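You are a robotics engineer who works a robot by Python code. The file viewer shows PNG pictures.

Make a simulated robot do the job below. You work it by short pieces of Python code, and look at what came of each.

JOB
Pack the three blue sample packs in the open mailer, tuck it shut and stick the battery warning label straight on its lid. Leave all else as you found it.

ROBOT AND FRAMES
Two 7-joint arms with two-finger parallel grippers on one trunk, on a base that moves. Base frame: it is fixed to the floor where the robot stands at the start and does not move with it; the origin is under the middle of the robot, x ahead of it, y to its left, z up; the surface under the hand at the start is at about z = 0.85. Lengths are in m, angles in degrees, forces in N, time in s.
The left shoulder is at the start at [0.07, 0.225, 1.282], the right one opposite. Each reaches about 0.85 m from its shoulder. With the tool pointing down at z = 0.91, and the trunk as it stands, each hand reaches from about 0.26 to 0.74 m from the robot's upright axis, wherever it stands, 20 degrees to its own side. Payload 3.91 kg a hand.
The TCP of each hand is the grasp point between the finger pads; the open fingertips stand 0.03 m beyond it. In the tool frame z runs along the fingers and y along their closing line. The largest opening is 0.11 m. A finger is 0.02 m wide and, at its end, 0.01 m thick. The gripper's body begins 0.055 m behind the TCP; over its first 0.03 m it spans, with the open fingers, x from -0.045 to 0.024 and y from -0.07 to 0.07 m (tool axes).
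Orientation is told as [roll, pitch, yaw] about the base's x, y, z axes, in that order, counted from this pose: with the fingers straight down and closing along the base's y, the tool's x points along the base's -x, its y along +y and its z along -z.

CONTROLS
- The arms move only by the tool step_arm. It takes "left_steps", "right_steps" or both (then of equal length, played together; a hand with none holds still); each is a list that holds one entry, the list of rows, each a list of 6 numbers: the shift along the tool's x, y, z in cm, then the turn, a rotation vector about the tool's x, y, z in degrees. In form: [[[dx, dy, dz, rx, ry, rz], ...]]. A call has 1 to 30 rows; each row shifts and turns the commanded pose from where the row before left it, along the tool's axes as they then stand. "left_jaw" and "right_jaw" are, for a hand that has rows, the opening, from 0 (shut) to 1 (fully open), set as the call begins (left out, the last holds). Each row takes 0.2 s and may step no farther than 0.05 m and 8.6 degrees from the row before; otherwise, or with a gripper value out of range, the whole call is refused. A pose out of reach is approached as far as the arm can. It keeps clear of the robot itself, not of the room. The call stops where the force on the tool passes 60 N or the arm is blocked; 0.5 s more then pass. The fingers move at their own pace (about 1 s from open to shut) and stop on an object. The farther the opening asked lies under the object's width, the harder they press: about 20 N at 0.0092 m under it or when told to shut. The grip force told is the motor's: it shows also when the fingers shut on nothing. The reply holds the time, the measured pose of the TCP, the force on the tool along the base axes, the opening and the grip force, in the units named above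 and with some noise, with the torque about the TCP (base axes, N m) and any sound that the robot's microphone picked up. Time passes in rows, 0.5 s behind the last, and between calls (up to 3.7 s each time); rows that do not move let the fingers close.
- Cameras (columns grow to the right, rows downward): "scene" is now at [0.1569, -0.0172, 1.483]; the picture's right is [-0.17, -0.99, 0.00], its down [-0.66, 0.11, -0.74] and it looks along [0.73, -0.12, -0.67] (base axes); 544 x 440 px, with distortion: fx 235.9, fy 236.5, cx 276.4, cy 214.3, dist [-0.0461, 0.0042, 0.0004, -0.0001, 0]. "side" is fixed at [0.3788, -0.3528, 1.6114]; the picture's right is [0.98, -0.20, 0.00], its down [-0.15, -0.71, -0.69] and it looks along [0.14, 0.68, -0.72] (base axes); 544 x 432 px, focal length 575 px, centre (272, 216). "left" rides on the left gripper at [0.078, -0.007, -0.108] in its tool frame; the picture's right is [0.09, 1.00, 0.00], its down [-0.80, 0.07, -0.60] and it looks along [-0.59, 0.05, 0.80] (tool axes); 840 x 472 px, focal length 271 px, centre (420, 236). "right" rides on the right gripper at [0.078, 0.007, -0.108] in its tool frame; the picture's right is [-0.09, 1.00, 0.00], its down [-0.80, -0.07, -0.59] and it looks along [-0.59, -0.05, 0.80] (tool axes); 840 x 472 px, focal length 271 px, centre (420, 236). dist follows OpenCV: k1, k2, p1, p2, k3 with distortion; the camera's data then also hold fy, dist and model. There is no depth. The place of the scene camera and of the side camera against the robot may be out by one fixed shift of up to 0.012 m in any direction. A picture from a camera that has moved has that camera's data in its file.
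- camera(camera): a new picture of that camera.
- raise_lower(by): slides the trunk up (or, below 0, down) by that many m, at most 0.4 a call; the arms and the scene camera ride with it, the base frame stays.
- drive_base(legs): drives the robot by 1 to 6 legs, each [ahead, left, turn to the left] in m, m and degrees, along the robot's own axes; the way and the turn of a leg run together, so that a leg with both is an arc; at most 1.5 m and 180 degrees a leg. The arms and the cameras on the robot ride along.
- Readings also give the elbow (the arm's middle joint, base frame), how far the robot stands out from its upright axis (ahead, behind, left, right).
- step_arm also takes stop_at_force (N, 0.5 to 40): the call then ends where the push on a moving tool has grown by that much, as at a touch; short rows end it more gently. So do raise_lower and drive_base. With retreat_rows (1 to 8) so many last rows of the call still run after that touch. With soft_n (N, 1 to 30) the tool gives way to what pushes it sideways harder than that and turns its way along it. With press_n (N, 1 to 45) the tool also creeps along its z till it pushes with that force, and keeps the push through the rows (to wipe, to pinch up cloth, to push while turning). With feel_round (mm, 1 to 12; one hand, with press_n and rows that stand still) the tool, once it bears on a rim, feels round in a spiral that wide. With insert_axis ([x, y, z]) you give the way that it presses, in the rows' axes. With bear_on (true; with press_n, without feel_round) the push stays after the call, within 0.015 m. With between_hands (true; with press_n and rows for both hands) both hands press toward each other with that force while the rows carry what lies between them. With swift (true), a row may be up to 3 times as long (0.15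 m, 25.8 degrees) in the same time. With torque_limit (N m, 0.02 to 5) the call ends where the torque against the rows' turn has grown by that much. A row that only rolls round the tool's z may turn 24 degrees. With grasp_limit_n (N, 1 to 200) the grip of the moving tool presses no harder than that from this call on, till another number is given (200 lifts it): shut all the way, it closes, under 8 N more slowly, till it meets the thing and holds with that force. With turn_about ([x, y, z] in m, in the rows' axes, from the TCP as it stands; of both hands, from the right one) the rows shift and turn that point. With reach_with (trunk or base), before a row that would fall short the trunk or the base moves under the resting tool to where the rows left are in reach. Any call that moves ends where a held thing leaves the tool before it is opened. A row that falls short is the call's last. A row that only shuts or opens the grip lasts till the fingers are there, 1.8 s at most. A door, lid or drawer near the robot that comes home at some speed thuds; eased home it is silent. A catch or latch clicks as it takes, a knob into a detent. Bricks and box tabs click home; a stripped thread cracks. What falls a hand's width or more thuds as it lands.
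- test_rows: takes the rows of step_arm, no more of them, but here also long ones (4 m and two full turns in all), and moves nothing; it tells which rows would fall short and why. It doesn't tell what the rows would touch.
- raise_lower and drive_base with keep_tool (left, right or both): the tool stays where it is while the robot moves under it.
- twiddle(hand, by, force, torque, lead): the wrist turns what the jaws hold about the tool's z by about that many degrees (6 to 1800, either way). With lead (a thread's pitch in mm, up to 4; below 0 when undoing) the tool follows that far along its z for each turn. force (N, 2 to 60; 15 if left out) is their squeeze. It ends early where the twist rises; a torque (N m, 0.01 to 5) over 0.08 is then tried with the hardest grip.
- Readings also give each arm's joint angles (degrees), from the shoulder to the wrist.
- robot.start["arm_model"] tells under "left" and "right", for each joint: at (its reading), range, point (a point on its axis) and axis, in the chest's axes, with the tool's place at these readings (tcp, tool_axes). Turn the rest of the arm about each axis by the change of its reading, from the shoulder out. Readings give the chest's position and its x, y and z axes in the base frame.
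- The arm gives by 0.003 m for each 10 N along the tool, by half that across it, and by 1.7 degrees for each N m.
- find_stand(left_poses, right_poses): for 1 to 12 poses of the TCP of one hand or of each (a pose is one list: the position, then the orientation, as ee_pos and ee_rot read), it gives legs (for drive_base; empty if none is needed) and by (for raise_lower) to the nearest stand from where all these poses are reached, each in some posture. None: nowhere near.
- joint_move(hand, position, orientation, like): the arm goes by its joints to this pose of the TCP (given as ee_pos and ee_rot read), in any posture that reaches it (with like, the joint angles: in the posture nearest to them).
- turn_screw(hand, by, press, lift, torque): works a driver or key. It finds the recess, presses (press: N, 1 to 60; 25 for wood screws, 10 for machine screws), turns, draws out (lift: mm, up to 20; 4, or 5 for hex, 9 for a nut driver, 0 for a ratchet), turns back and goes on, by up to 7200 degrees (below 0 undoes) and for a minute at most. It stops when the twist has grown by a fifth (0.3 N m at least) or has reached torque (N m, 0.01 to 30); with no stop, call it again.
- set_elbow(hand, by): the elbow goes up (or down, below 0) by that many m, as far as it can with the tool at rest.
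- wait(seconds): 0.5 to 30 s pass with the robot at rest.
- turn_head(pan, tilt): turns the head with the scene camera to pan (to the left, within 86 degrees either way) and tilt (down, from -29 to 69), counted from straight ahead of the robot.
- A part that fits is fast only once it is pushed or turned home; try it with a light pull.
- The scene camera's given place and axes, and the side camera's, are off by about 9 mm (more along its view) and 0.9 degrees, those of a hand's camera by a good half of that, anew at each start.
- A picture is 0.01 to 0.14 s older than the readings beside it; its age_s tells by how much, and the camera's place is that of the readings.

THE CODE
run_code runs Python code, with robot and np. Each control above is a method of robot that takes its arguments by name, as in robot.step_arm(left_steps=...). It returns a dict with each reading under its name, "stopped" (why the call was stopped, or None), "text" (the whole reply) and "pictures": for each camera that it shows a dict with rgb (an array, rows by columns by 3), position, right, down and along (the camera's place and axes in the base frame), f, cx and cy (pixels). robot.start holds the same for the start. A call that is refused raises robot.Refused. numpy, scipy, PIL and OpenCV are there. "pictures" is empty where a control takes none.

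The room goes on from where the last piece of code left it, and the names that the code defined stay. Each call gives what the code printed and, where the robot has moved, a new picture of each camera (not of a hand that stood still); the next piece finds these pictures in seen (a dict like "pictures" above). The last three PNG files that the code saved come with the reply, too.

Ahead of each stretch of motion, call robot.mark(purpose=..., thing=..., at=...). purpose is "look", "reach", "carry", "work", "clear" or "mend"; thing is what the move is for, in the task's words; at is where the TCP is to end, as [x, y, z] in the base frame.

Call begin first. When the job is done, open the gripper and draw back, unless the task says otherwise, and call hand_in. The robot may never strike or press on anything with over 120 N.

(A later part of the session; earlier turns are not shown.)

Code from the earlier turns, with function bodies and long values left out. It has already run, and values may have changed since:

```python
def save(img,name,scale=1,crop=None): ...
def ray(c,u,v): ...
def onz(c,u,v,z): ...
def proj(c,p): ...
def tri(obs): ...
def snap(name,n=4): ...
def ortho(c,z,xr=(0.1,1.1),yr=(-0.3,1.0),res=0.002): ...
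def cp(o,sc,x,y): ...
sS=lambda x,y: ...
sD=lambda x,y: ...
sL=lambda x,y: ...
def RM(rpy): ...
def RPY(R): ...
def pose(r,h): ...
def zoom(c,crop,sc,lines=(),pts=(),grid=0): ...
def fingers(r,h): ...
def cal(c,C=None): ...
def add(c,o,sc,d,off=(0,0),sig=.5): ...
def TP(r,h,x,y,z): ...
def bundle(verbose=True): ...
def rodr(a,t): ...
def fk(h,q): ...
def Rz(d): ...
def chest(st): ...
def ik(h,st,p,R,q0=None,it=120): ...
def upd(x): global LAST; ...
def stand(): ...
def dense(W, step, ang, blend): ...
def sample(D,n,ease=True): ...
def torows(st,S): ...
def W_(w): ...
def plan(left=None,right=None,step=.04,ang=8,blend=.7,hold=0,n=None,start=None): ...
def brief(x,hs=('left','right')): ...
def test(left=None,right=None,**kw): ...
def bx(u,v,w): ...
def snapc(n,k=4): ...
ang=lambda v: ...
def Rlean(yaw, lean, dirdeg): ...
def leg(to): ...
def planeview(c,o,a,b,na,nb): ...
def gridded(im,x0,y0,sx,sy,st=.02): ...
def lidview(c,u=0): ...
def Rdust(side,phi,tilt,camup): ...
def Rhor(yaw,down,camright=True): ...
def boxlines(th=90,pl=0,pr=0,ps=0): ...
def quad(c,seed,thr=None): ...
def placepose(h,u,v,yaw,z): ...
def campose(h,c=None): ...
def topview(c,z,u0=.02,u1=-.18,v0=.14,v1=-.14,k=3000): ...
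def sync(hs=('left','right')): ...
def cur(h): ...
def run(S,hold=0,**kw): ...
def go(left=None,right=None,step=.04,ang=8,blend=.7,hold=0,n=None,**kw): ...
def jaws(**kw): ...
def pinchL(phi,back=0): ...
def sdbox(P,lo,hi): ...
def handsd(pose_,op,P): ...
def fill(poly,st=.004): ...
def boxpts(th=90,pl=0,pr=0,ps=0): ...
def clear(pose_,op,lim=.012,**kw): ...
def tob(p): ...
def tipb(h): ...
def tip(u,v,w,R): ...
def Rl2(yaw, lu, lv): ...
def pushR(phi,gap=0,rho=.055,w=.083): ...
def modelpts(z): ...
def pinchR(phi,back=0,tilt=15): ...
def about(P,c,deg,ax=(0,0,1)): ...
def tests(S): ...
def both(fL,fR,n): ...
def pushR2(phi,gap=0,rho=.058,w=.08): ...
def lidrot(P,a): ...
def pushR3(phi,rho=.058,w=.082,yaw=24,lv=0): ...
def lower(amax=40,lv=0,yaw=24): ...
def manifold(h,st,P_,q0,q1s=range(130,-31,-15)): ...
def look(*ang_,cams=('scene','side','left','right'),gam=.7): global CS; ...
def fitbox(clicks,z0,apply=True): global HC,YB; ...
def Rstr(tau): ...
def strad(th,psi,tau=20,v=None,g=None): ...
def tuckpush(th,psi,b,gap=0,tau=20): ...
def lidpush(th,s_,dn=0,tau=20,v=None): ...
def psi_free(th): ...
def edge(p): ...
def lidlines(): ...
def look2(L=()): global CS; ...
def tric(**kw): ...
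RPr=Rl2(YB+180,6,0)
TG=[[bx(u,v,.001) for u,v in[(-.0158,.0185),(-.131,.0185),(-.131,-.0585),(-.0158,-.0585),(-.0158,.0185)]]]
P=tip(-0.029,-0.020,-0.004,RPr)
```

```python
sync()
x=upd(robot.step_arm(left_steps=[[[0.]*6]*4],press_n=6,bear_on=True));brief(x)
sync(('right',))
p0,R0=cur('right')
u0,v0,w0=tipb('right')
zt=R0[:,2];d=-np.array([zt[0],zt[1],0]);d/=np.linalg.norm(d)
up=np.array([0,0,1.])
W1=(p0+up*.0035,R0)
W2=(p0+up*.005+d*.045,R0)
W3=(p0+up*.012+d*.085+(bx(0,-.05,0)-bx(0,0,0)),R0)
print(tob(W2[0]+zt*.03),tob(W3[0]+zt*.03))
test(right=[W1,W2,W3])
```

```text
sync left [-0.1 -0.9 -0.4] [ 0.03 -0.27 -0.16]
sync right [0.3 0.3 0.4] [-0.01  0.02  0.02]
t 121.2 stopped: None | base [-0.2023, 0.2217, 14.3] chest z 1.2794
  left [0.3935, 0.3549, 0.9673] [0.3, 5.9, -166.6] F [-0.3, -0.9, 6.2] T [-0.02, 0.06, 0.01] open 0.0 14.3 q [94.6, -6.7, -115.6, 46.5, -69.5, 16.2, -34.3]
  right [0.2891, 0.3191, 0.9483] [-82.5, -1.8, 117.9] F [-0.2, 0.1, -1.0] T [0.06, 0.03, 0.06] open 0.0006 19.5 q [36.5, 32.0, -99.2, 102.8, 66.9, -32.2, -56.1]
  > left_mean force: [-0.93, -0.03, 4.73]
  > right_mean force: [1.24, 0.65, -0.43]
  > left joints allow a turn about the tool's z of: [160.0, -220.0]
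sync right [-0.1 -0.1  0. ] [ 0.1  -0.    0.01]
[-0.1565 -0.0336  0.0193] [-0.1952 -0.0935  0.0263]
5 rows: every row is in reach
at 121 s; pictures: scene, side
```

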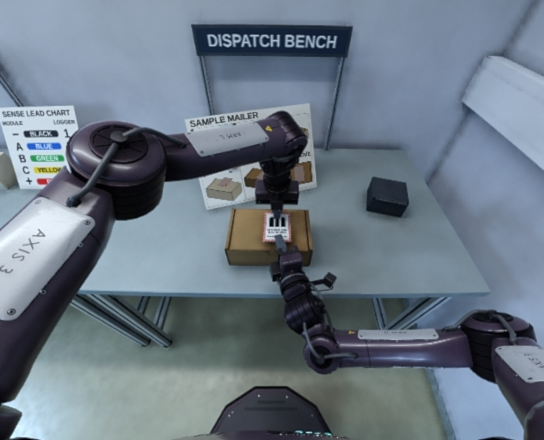

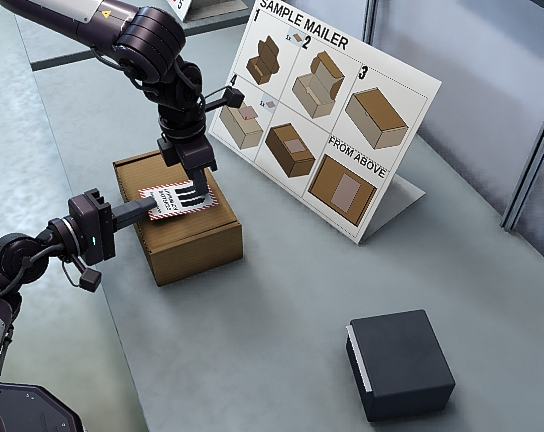

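```python
W2=(p0+up*.005+d*.050,R0)
robot.mark(purpose="clear",thing="battery warning label",at=[float(a) for a in W2[0]])
S={'right':[(p0+up*.001,R0),(p0+up*.002,R0),(p0+up*.003,R0),(p0+up*.004,R0)]+[(p0+up*.0045+d*s,R0) for s in(.004,.012,.022,.033,.043,.050)]}
x=run(S,right_jaw=0.07)
brief(x,['left'])
look2(TG)
```

```text
t 123.5 stopped: None | base [-0.2023, 0.2217, 14.3] chest z 1.2793
  right [0.2442, 0.2939, 0.9533] [-82.4, -1.9, 117.9] F [0.9, -0.1, -0.2] T [0.01, 0.04, 0.0] open 0.0087 0.1 q [29.8, 35.1, -98.9, 110.3, 72.7, -27.7, -64.5]
  > right joints allow a turn about the tool's z of: [270.0, -110.0]
t 123.5 stopped: None | base [-0.2023, 0.2217, 14.3] chest z 1.2793
  left [0.3933, 0.3549, 0.9673] [0.3, 6.0, -166.6] F [-0.4, -1.2, 5.6] T [-0.05, 0.01, 0.01] open 0.0 14.0 q [94.6, -6.7, -115.5, 46.6, -69.4, 16.1, -34.3]
  > right joints allow a turn about the tool's z of: [270.0, -110.0]
at 124 s; pictures: scene, right, side, a.png, b.png, c.png
```

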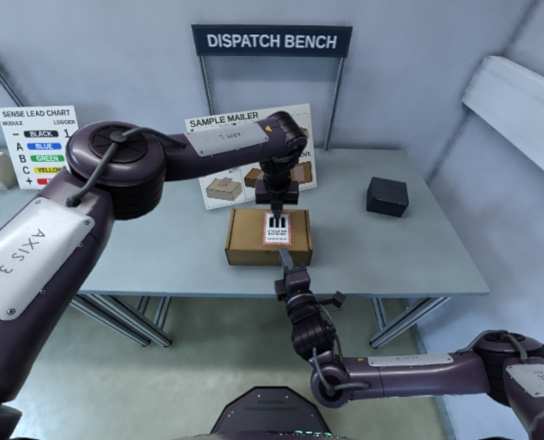

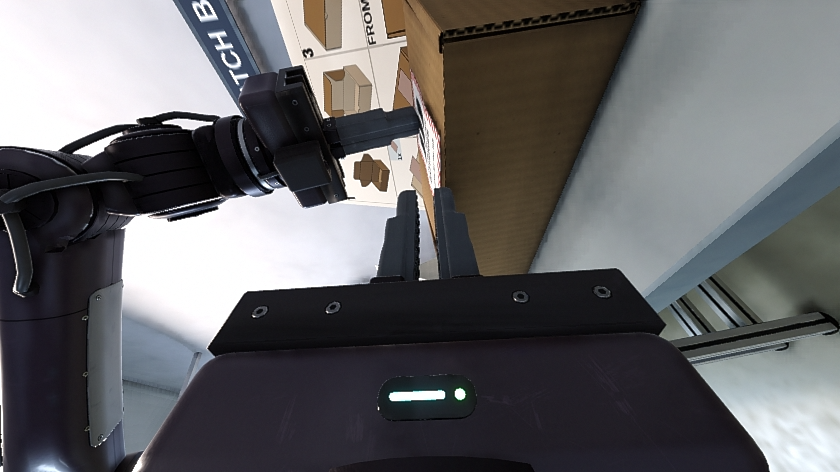

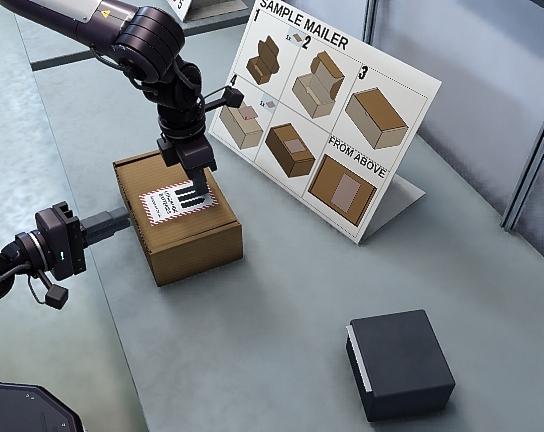

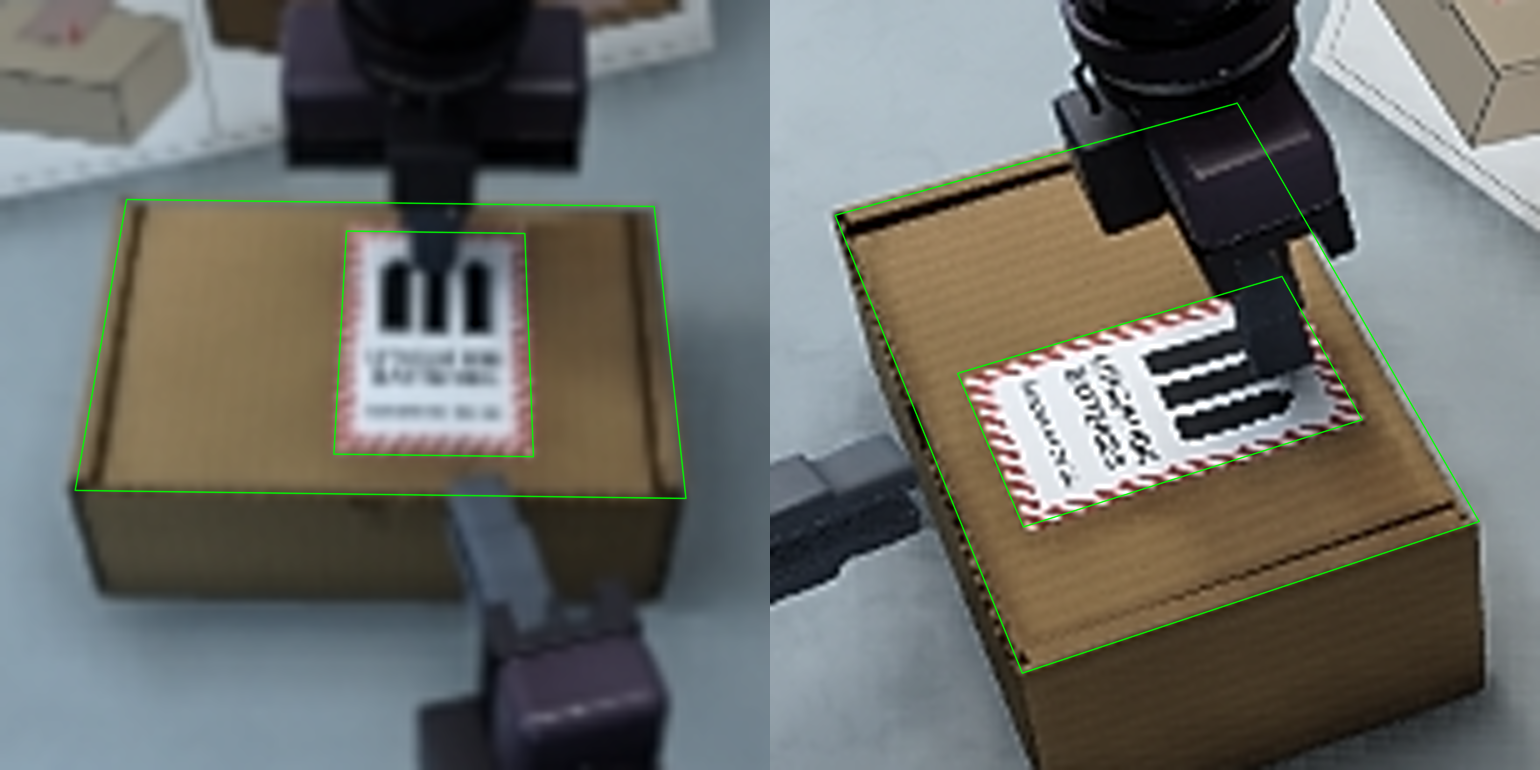

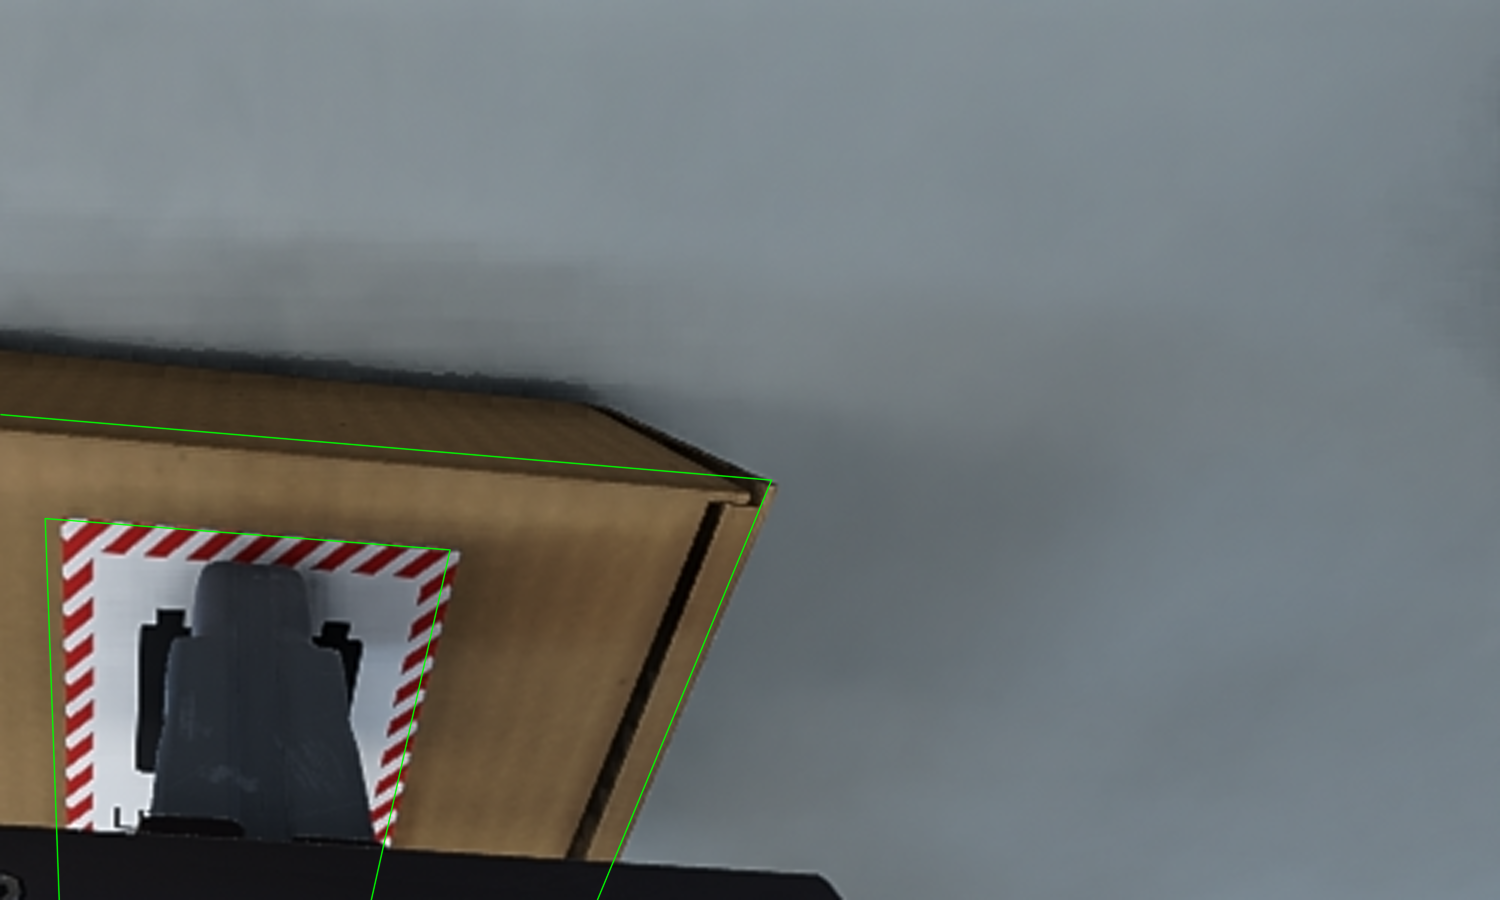

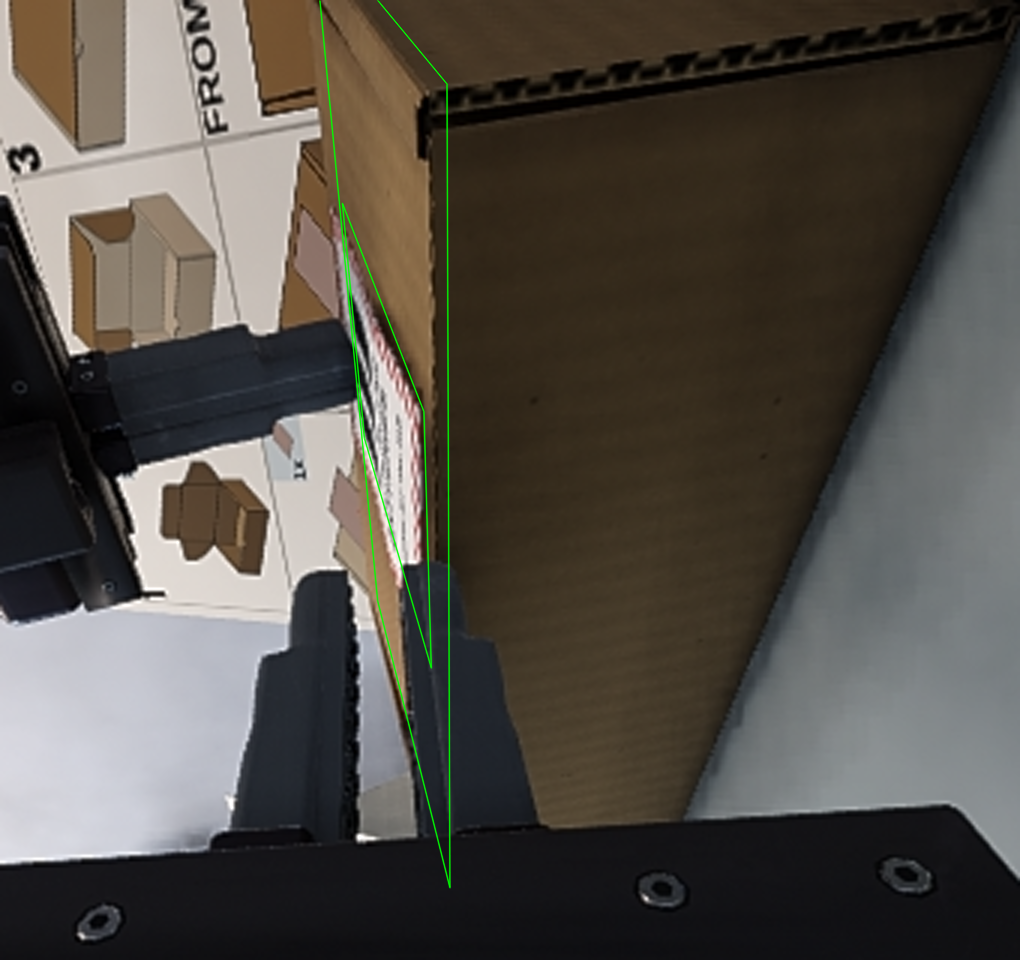

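```python
sync()
print(tipb('left'),tipb('right'))
R0=cur('right')[1]
Wr=[tip(-.162,-.028,-.009,R0),tip(-.1505,-.024,-.010,R0)]
test(right=Wr)
RL=cur('left')[1]
wl=tipb('left')[2]
test(left=[tip(-.126,-.021,wl,RL),tip(-.126,-.021,.02,RL),tip(-.03,-.049,.02,RL),tip(-.03,-.049,0,RL),tip(-.126,-.049,0,RL)])
test(left=[tip(-.03,.007,.02,RL),tip(-.03,.007,0,RL),tip(-.126,.007,0,RL)])
```

```text
sync left [ 0.4 -0.2 -0.4] [-0.08 -0.09 -0.1 ]
sync right [-0.2 -0.2 -1. ] [0.15 0.02 0.04]
[-0.0303 -0.0205  0.0036] [-0.1615 -0.035   0.0179]
1 rows: every row is in reach
11 rows: every row is in reach
6 rows: every row is in reach
at 124 s; pictures: scene, side
```

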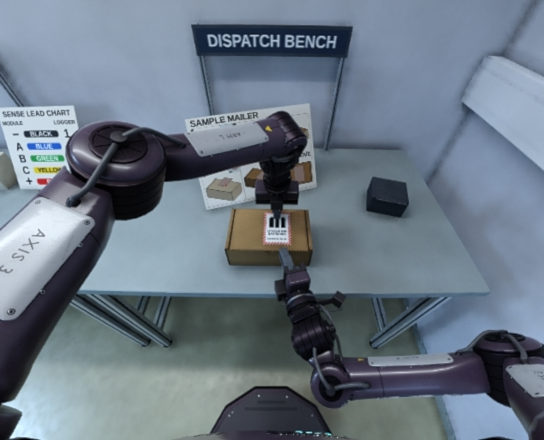

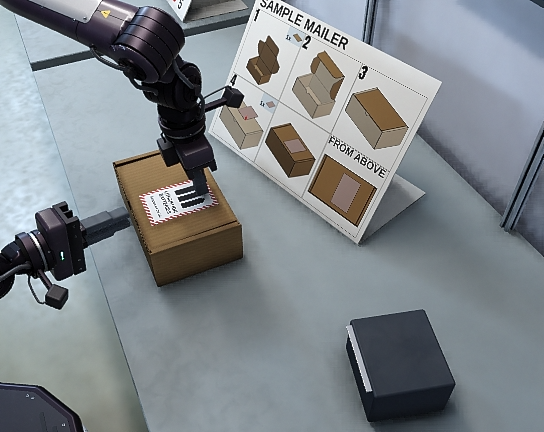

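```python
robot.mark(purpose="reach",thing="mailer",at=[float(a) for a in Wr[-1][0]])
x=go(right=Wr,n=7,blend=.3,stop_at_force=2.5)
print(tipb('right'))
P=tip(-.119,-.021,wl,RL)
robot.mark(purpose="work",thing="battery warning label",at=[float(a) for a in P[0]])
x=go(left=[P],n=12,hold=1,press_n=6)
brief(x,['right'])
sync();print(tipb('left'),tipb('right'))
look2(TG)
```

```text
t 125.8 stopped: stopped in row 7 (right hand): the force on the tool changed by as much as was asked; the commanded pose now lies on the row's line, as far along as the tool got | base [-0.2023, 0.2217, 14.3] chest z 1.2797
  right [0.2496, 0.3055, 0.928] [-82.5, -1.9, 117.9] F [0.5, 0.1, -0.2] T [0.0, 0.0, 0.0] open 0.0087 0.1 q [25.6, 32.2, -94.7, 104.0, 69.0, -24.5, -62.3]
  > right joints allow a turn about the tool's z of: [270.0, -120.0]
  > stopped in row 7 (right hand): the force on the tool changed by as much as was asked; the commanded pose now lies on the row's line, as far along as the tool got
[-0.1875 -0.0074 -0.0177]
t 128.6 stopped: None | base [-0.2023, 0.2217, 14.3] chest z 1.2801
  left [0.3062, 0.3335, 0.9634] [0.2, 6.3, -166.6] F [3.9, 0.8, 10.3] T [0.01, -0.05, -0.01] open 0.0 14.7 q [95.8, 5.5, -108.7, 77.1, -71.1, 3.5, -18.5]
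  > left joints allow a turn about the tool's z of: [180.0, -190.0]
t 128.6 stopped: None | base [-0.2023, 0.2217, 14.3] chest z 1.2801
  right [0.2504, 0.306, 0.9259] [-82.6, -1.8, 117.8] F [-3.0, -1.2, -0.3] T [0.02, -0.05, -0.02] open 0.0086 0.0 q [25.5, 32.1, -94.7, 103.9, 69.1, -24.3, -62.3]
  > left joints allow a turn about the tool's z of: [180.0, -190.0]
sync left [-0.4  1.9 -1.6] [ 0.19 -0.11 -0.04]
sync right [-0.9  1.5 -0.1] [ 47.82  82.84 -92.85]
[-0.1189 -0.019   0.002 ] [-0.1546 -0.0249 -0.0083]
at 129 s; pictures: scene, right, left, side, a.png, b.png, c.png
```

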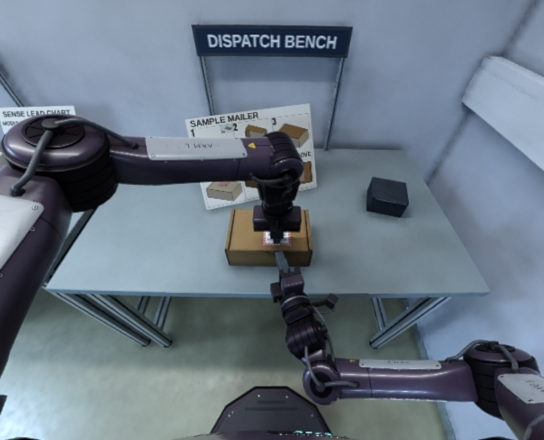

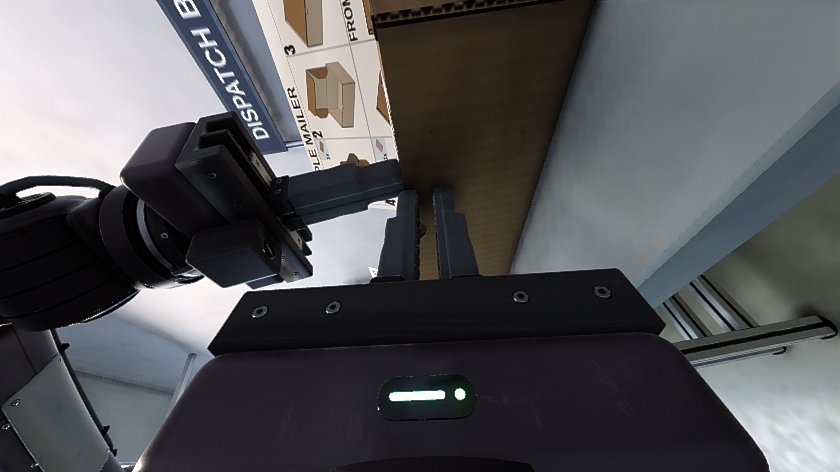

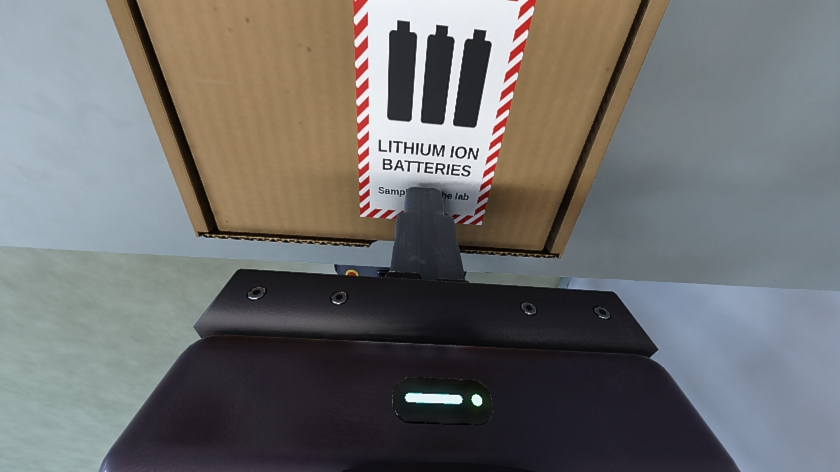

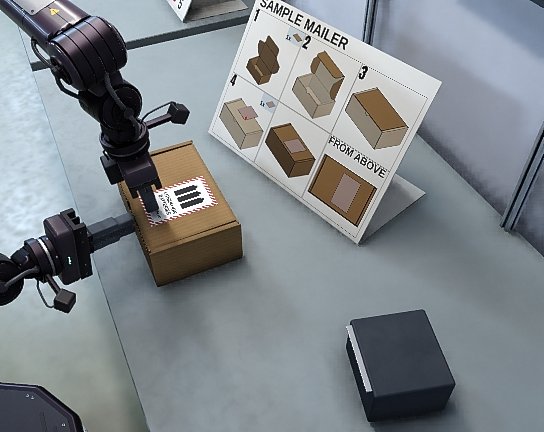

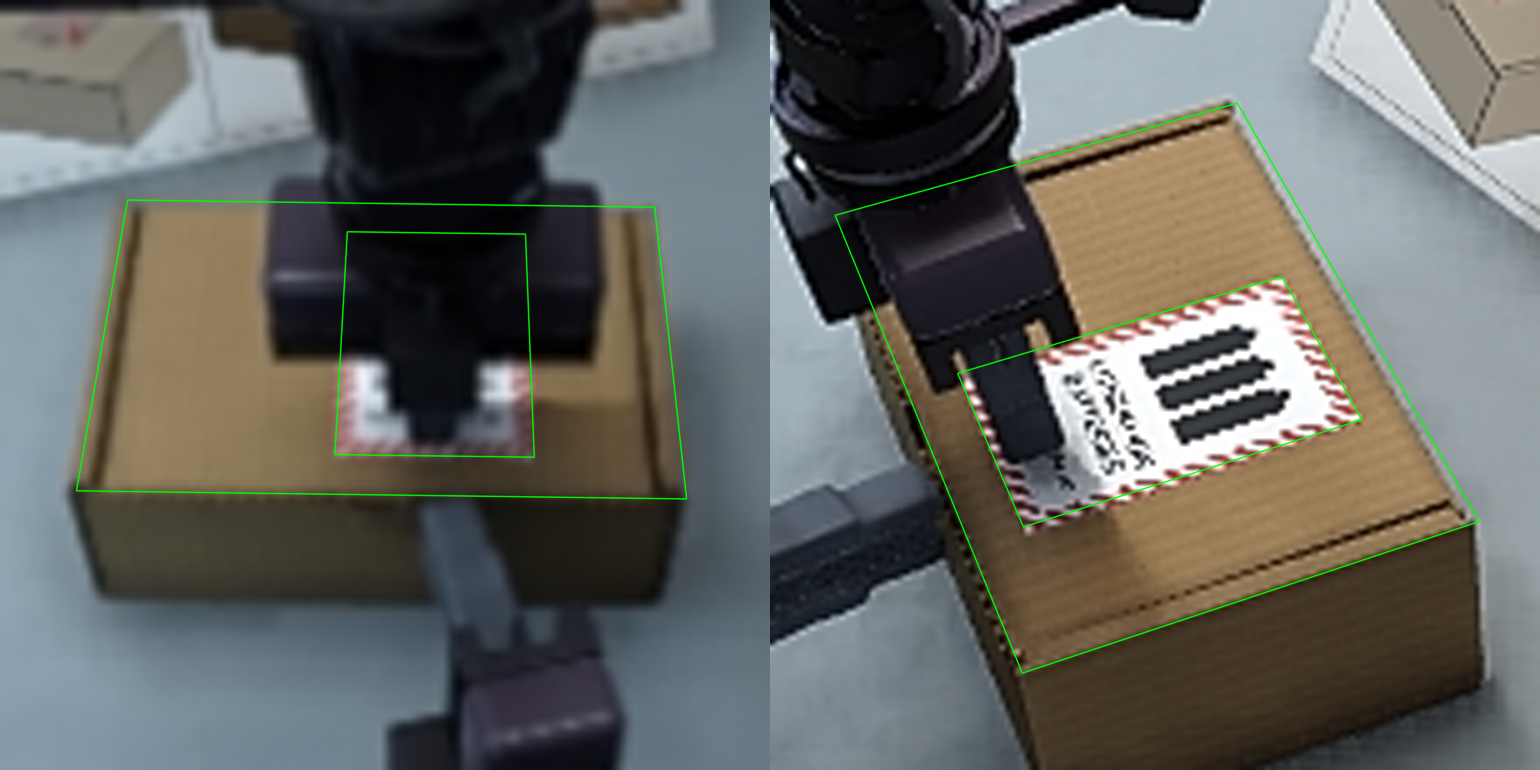

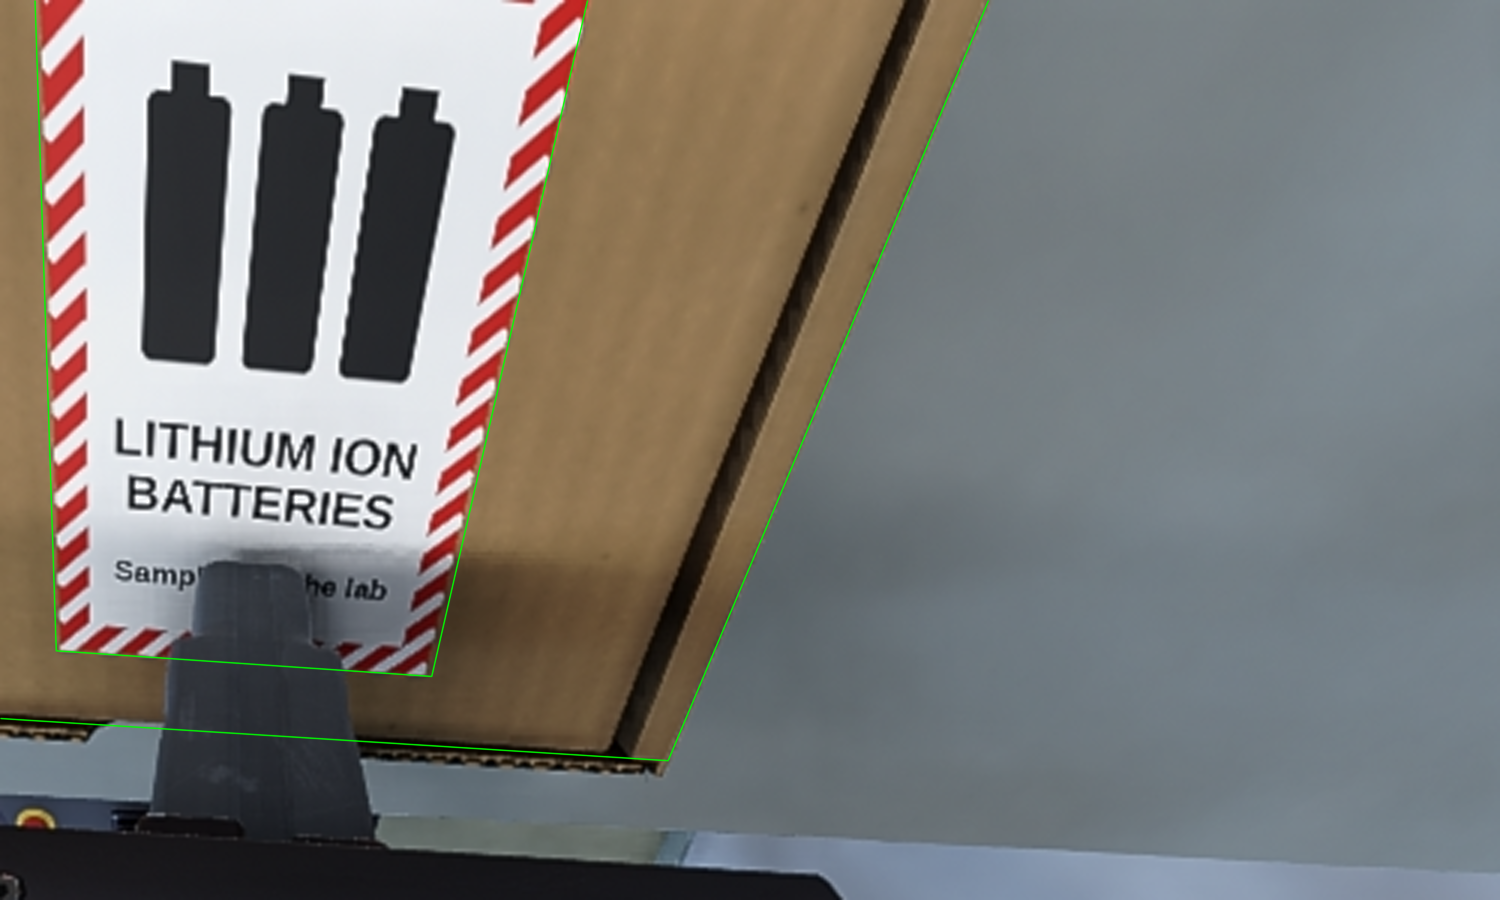

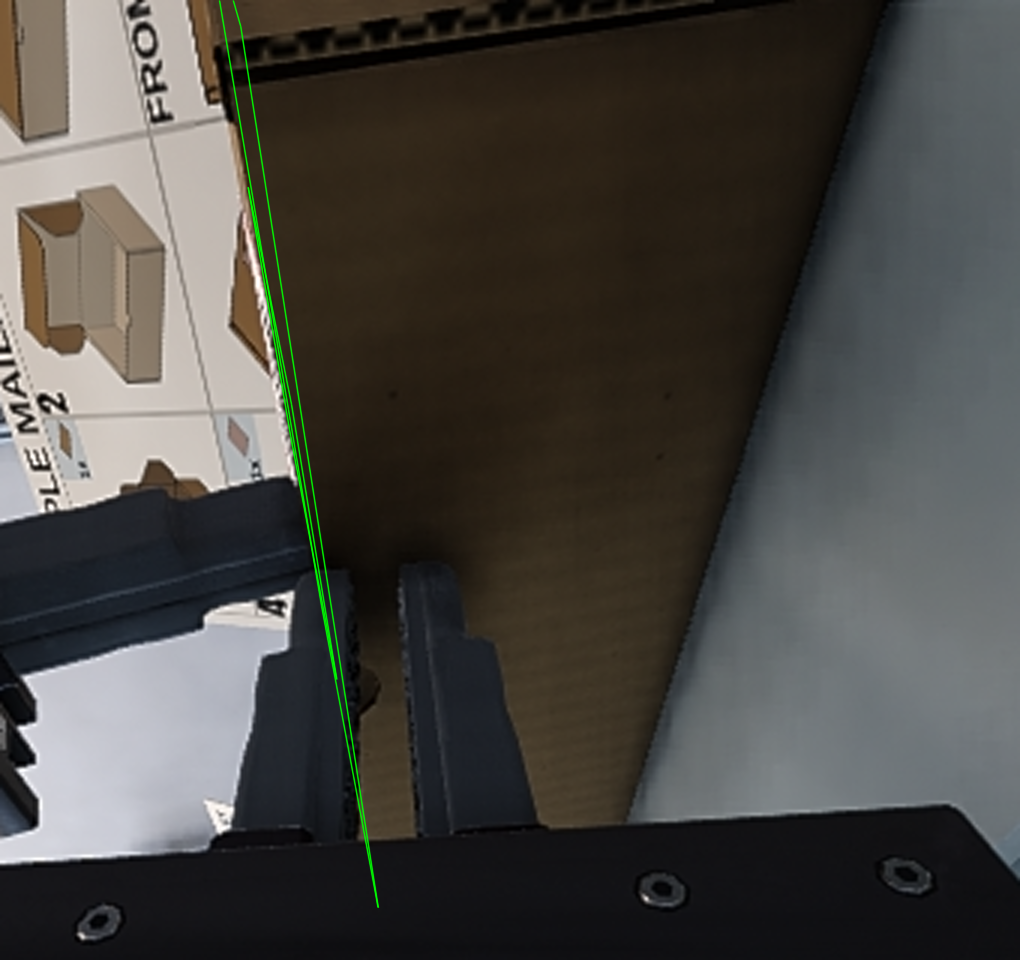

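```python
sync(('left',))
def stroke(v):
    u0,v0,w0=tipb('left')
    E=tip(-.119,v,.004,RPr)
    robot.mark(purpose="work",thing="battery warning label",at=[float(a) for a in E[0]])
    x=go(left=[tip(u0+.006,v0,.019,RPr),tip(-.022,v,.019,RPr),tip(-.016,v,.006,RPr)],n=8,blend=.6)
    if x['stopped']: return x
    A=cur('left')
    S={'left':[A,A]+[(A[0]+(E[0]-A[0])*s,RPr) for s in(.05,.14,.24,.34,.44,.54,.64,.74,.84,.93,1.)]}
    x=run(S,hold=1,press_n=6);brief(x,['right'])
    sync(('left',));print(tipb('left'))
    return x
x=stroke(0.004)
look2(TG)
```

```text
sync left [0. 0. 0.] [0. 0. 0.]
t 130.6 stopped: None | base [-0.2023, 0.2217, 14.3] chest z 1.2793
  left [0.4008, 0.3787, 0.9669] [0.3, 5.7, -166.3] F [-4.1, -1.4, 8.4] T [-0.07, 0.19, 0.01] open 0.0 14.8 q [95.4, -6.3, -119.9, 44.3, -67.6, 20.7, -35.6]
  > left joints allow a turn about the tool's z of: [160.0, -230.0]
t 133.8 stopped: None | base [-0.2023, 0.2217, 14.3] chest z 1.2787
  left [0.3015, 0.3542, 0.9629] [0.2, 6.0, -166.2] F [3.5, 1.6, 7.7] T [0.01, -0.04, -0.03] open 0.0 14.1 q [97.9, 8.7, -111.2, 80.8, -69.4, 5.0, -17.7]
  > left joints allow a turn about the tool's z of: [180.0, -190.0]
t 133.8 stopped: None | base [-0.2023, 0.2217, 14.3] chest z 1.2787
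  right [0.2504, 0.3058, 0.9259] [-82.4, -1.9, 117.7] F [-2.6, -2.2, -0.3] T [0.04, -0.02, -0.05] open 0.0083 0.1 q [25.5, 32.2, -94.7, 104.2, 69.2, -24.4, -62.5]
  > left joints allow a turn about the tool's z of: [180.0, -190.0]
sync left [-0.6 -2.2 -3.5] [ 0.01 -0.06  0.11]
[-0.12    0.002   0.0005]
at 134 s; pictures: scene, left, side, a.png, b.png, c.png
```

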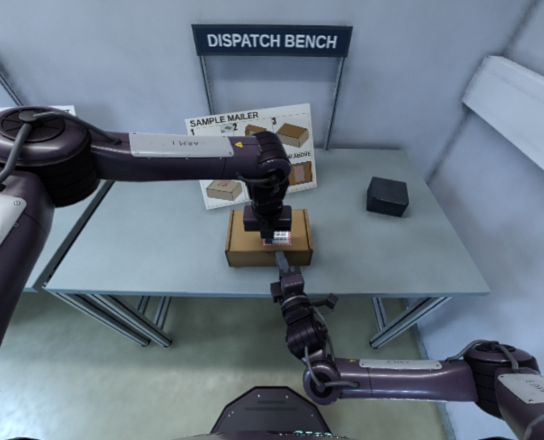

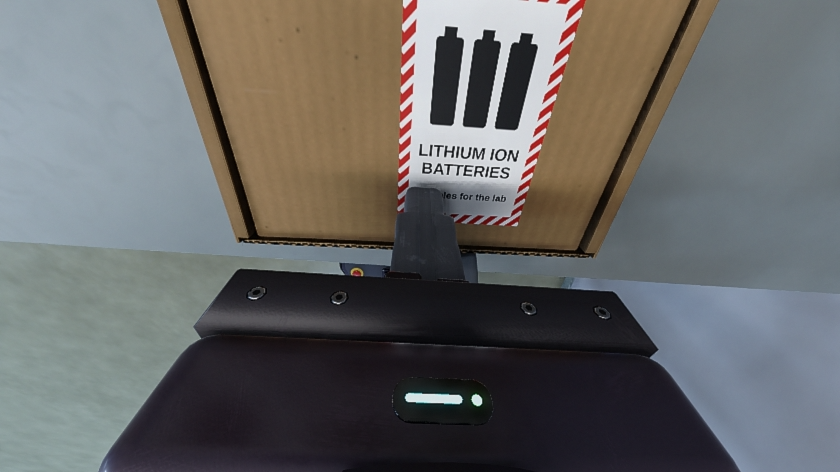

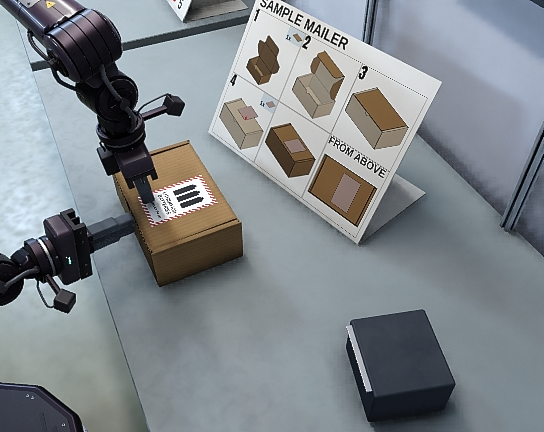

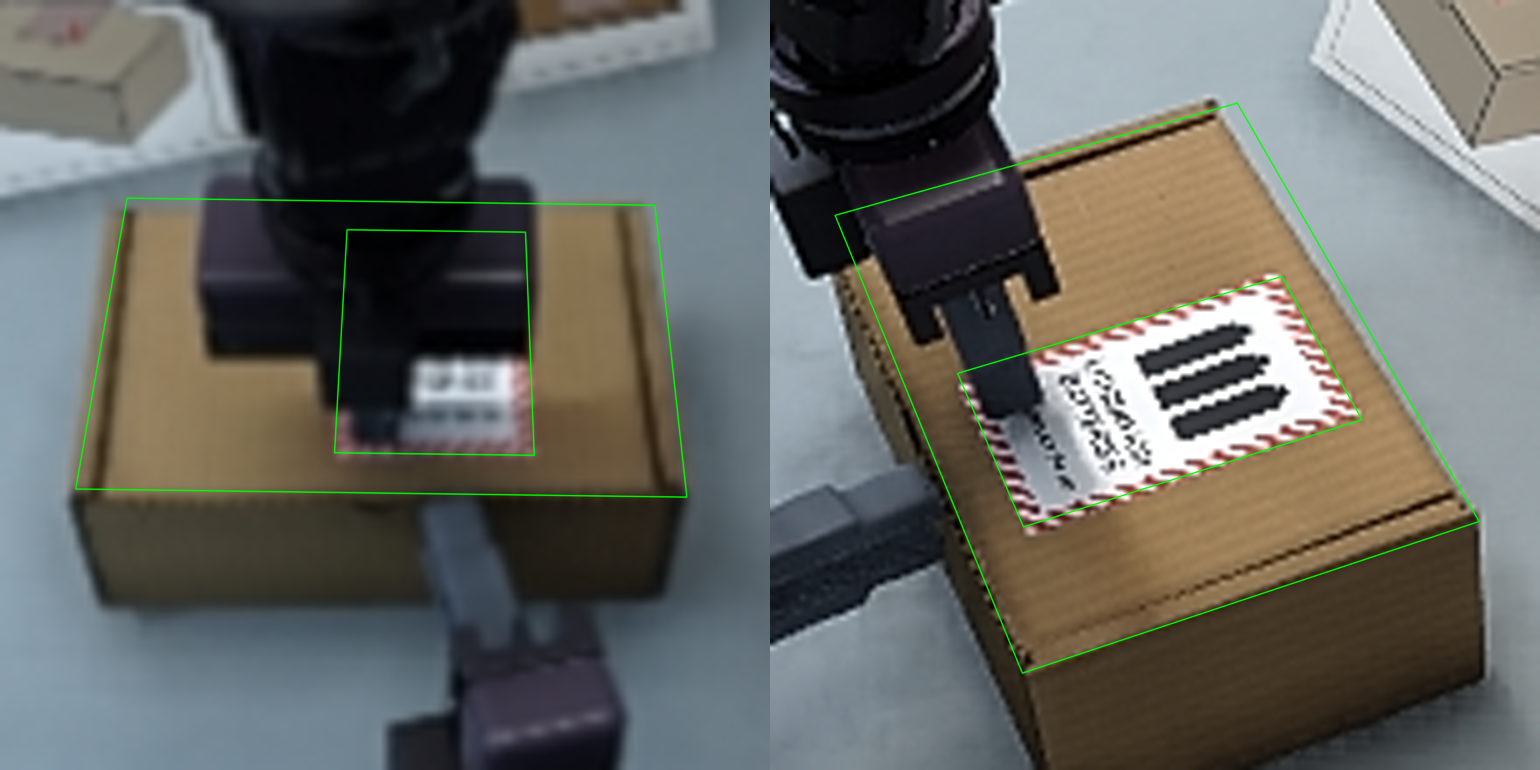

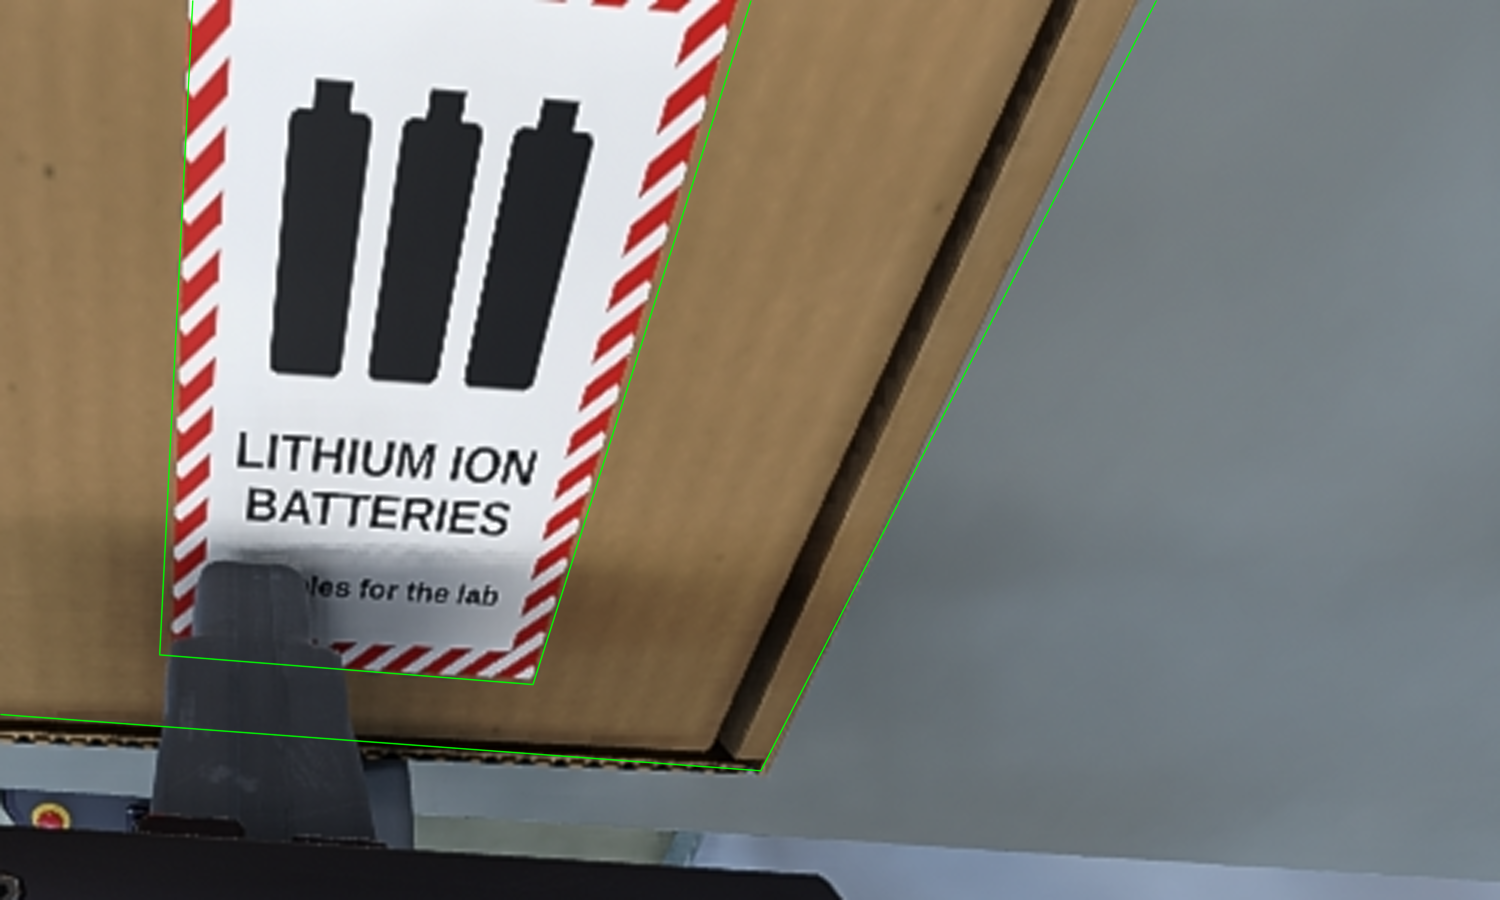

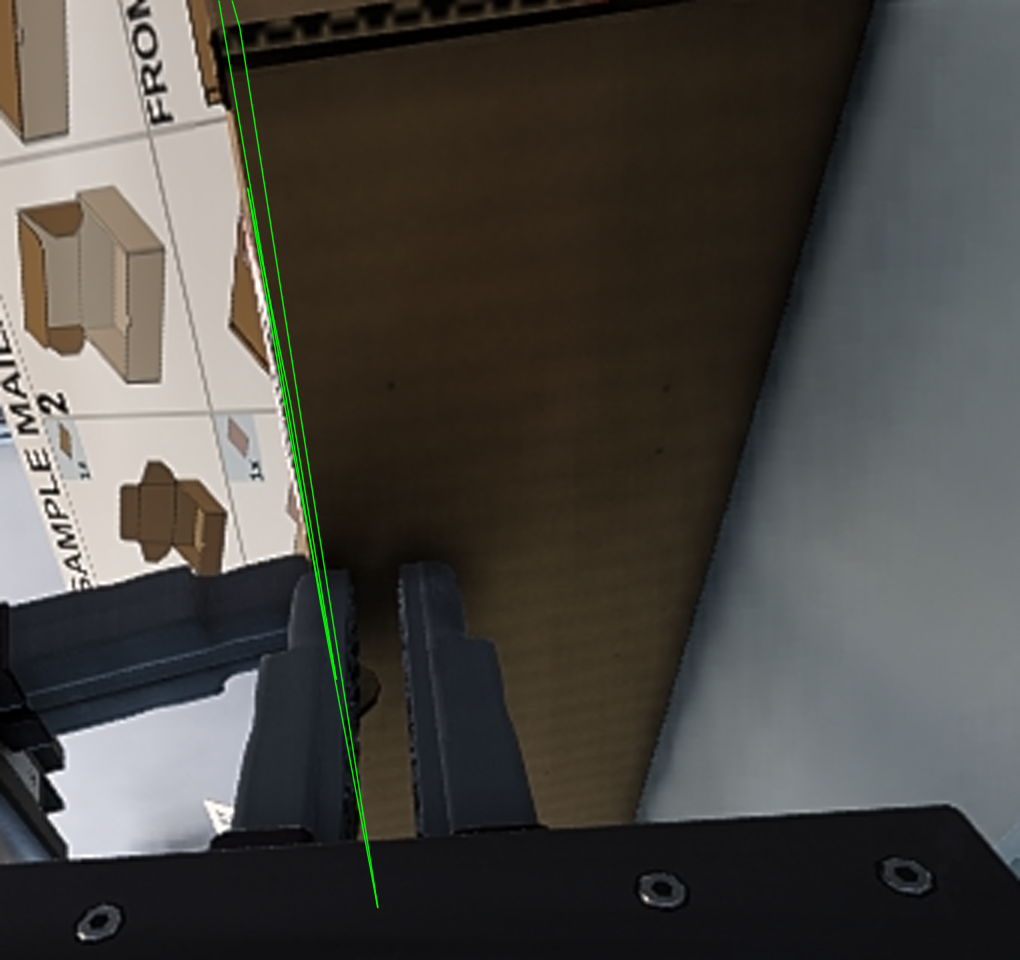

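```python
sync(('left',))
v=-0.047
u0,v0,w0=tipb('left')
E=tip(-.119,v-.002,.005,RPr)
robot.mark(purpose="work",thing="battery warning label",at=[float(a) for a in E[0]])
x=go(left=[tip(u0+.006,v0,.021,RPr),tip(-.022,v,.021,RPr),tip(-.016,v,.008,RPr)],n=8,blend=.6)
if not x['stopped']:
    A=cur('left')
    S={'left':[A,A]+[(A[0]+(E[0]-A[0])*s,RPr) for s in(.05,.14,.24,.34,.44,.54,.64,.74,.84,.93,1.)]}
    x=run(S,hold=1,press_n=6);brief(x,['right'])
sync();print(tipb('left'),tipb('right'))
look2(TG)
```

```text
sync left [0. 0. 0.] [0. 0. 0.]
t 136.6 stopped: None | base [-0.2023, 0.2217, 14.3] chest z 1.2796
  left [0.4137, 0.3326, 0.9685] [-0.1, 5.6, -166.0] F [0.0, -0.4, 0.5] T [0.01, -0.01, -0.01] open 0.0 14.2 q [92.3, -19.8, -126.9, 26.9, -68.7, 29.7, -36.8]
  > left joints allow a turn about the tool's z of: [160.0, -10.0]
t 139.7 stopped: None | base [-0.2023, 0.2217, 14.3] chest z 1.2801
  left [0.3141, 0.3078, 0.9636] [0.0, 5.9, -166.1] F [3.2, 1.4, 9.4] T [0.04, -0.03, -0.03] open 0.0 14.2 q [96.3, -0.5, -110.2, 71.7, -70.6, 6.5, -17.0]
  > left joints allow a turn about the tool's z of: [180.0, -190.0]
t 139.7 stopped: None | base [-0.2023, 0.2217, 14.3] chest z 1.2801
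  right [0.2499, 0.3061, 0.9261] [-82.4, -1.9, 117.8] F [-3.6, -1.6, -0.8] T [0.03, 0.0, -0.03] open 0.0085 0.0 q [25.5, 32.2, -94.7, 104.0, 69.1, -24.3, -62.3]
  > left joints allow a turn about the tool's z of: [180.0, -190.0]
sync left [ 1.   1.7 -2.4] [-0.07 -0.02  0.22]
sync right [-0.1 -0.1 -0.2] [-0.02  0.02  0.01]
[-0.1177 -0.0476  0.0026] [-0.1548 -0.0249 -0.0084]
at 140 s; pictures: scene, left, side, a.png, b.png, c.png
```

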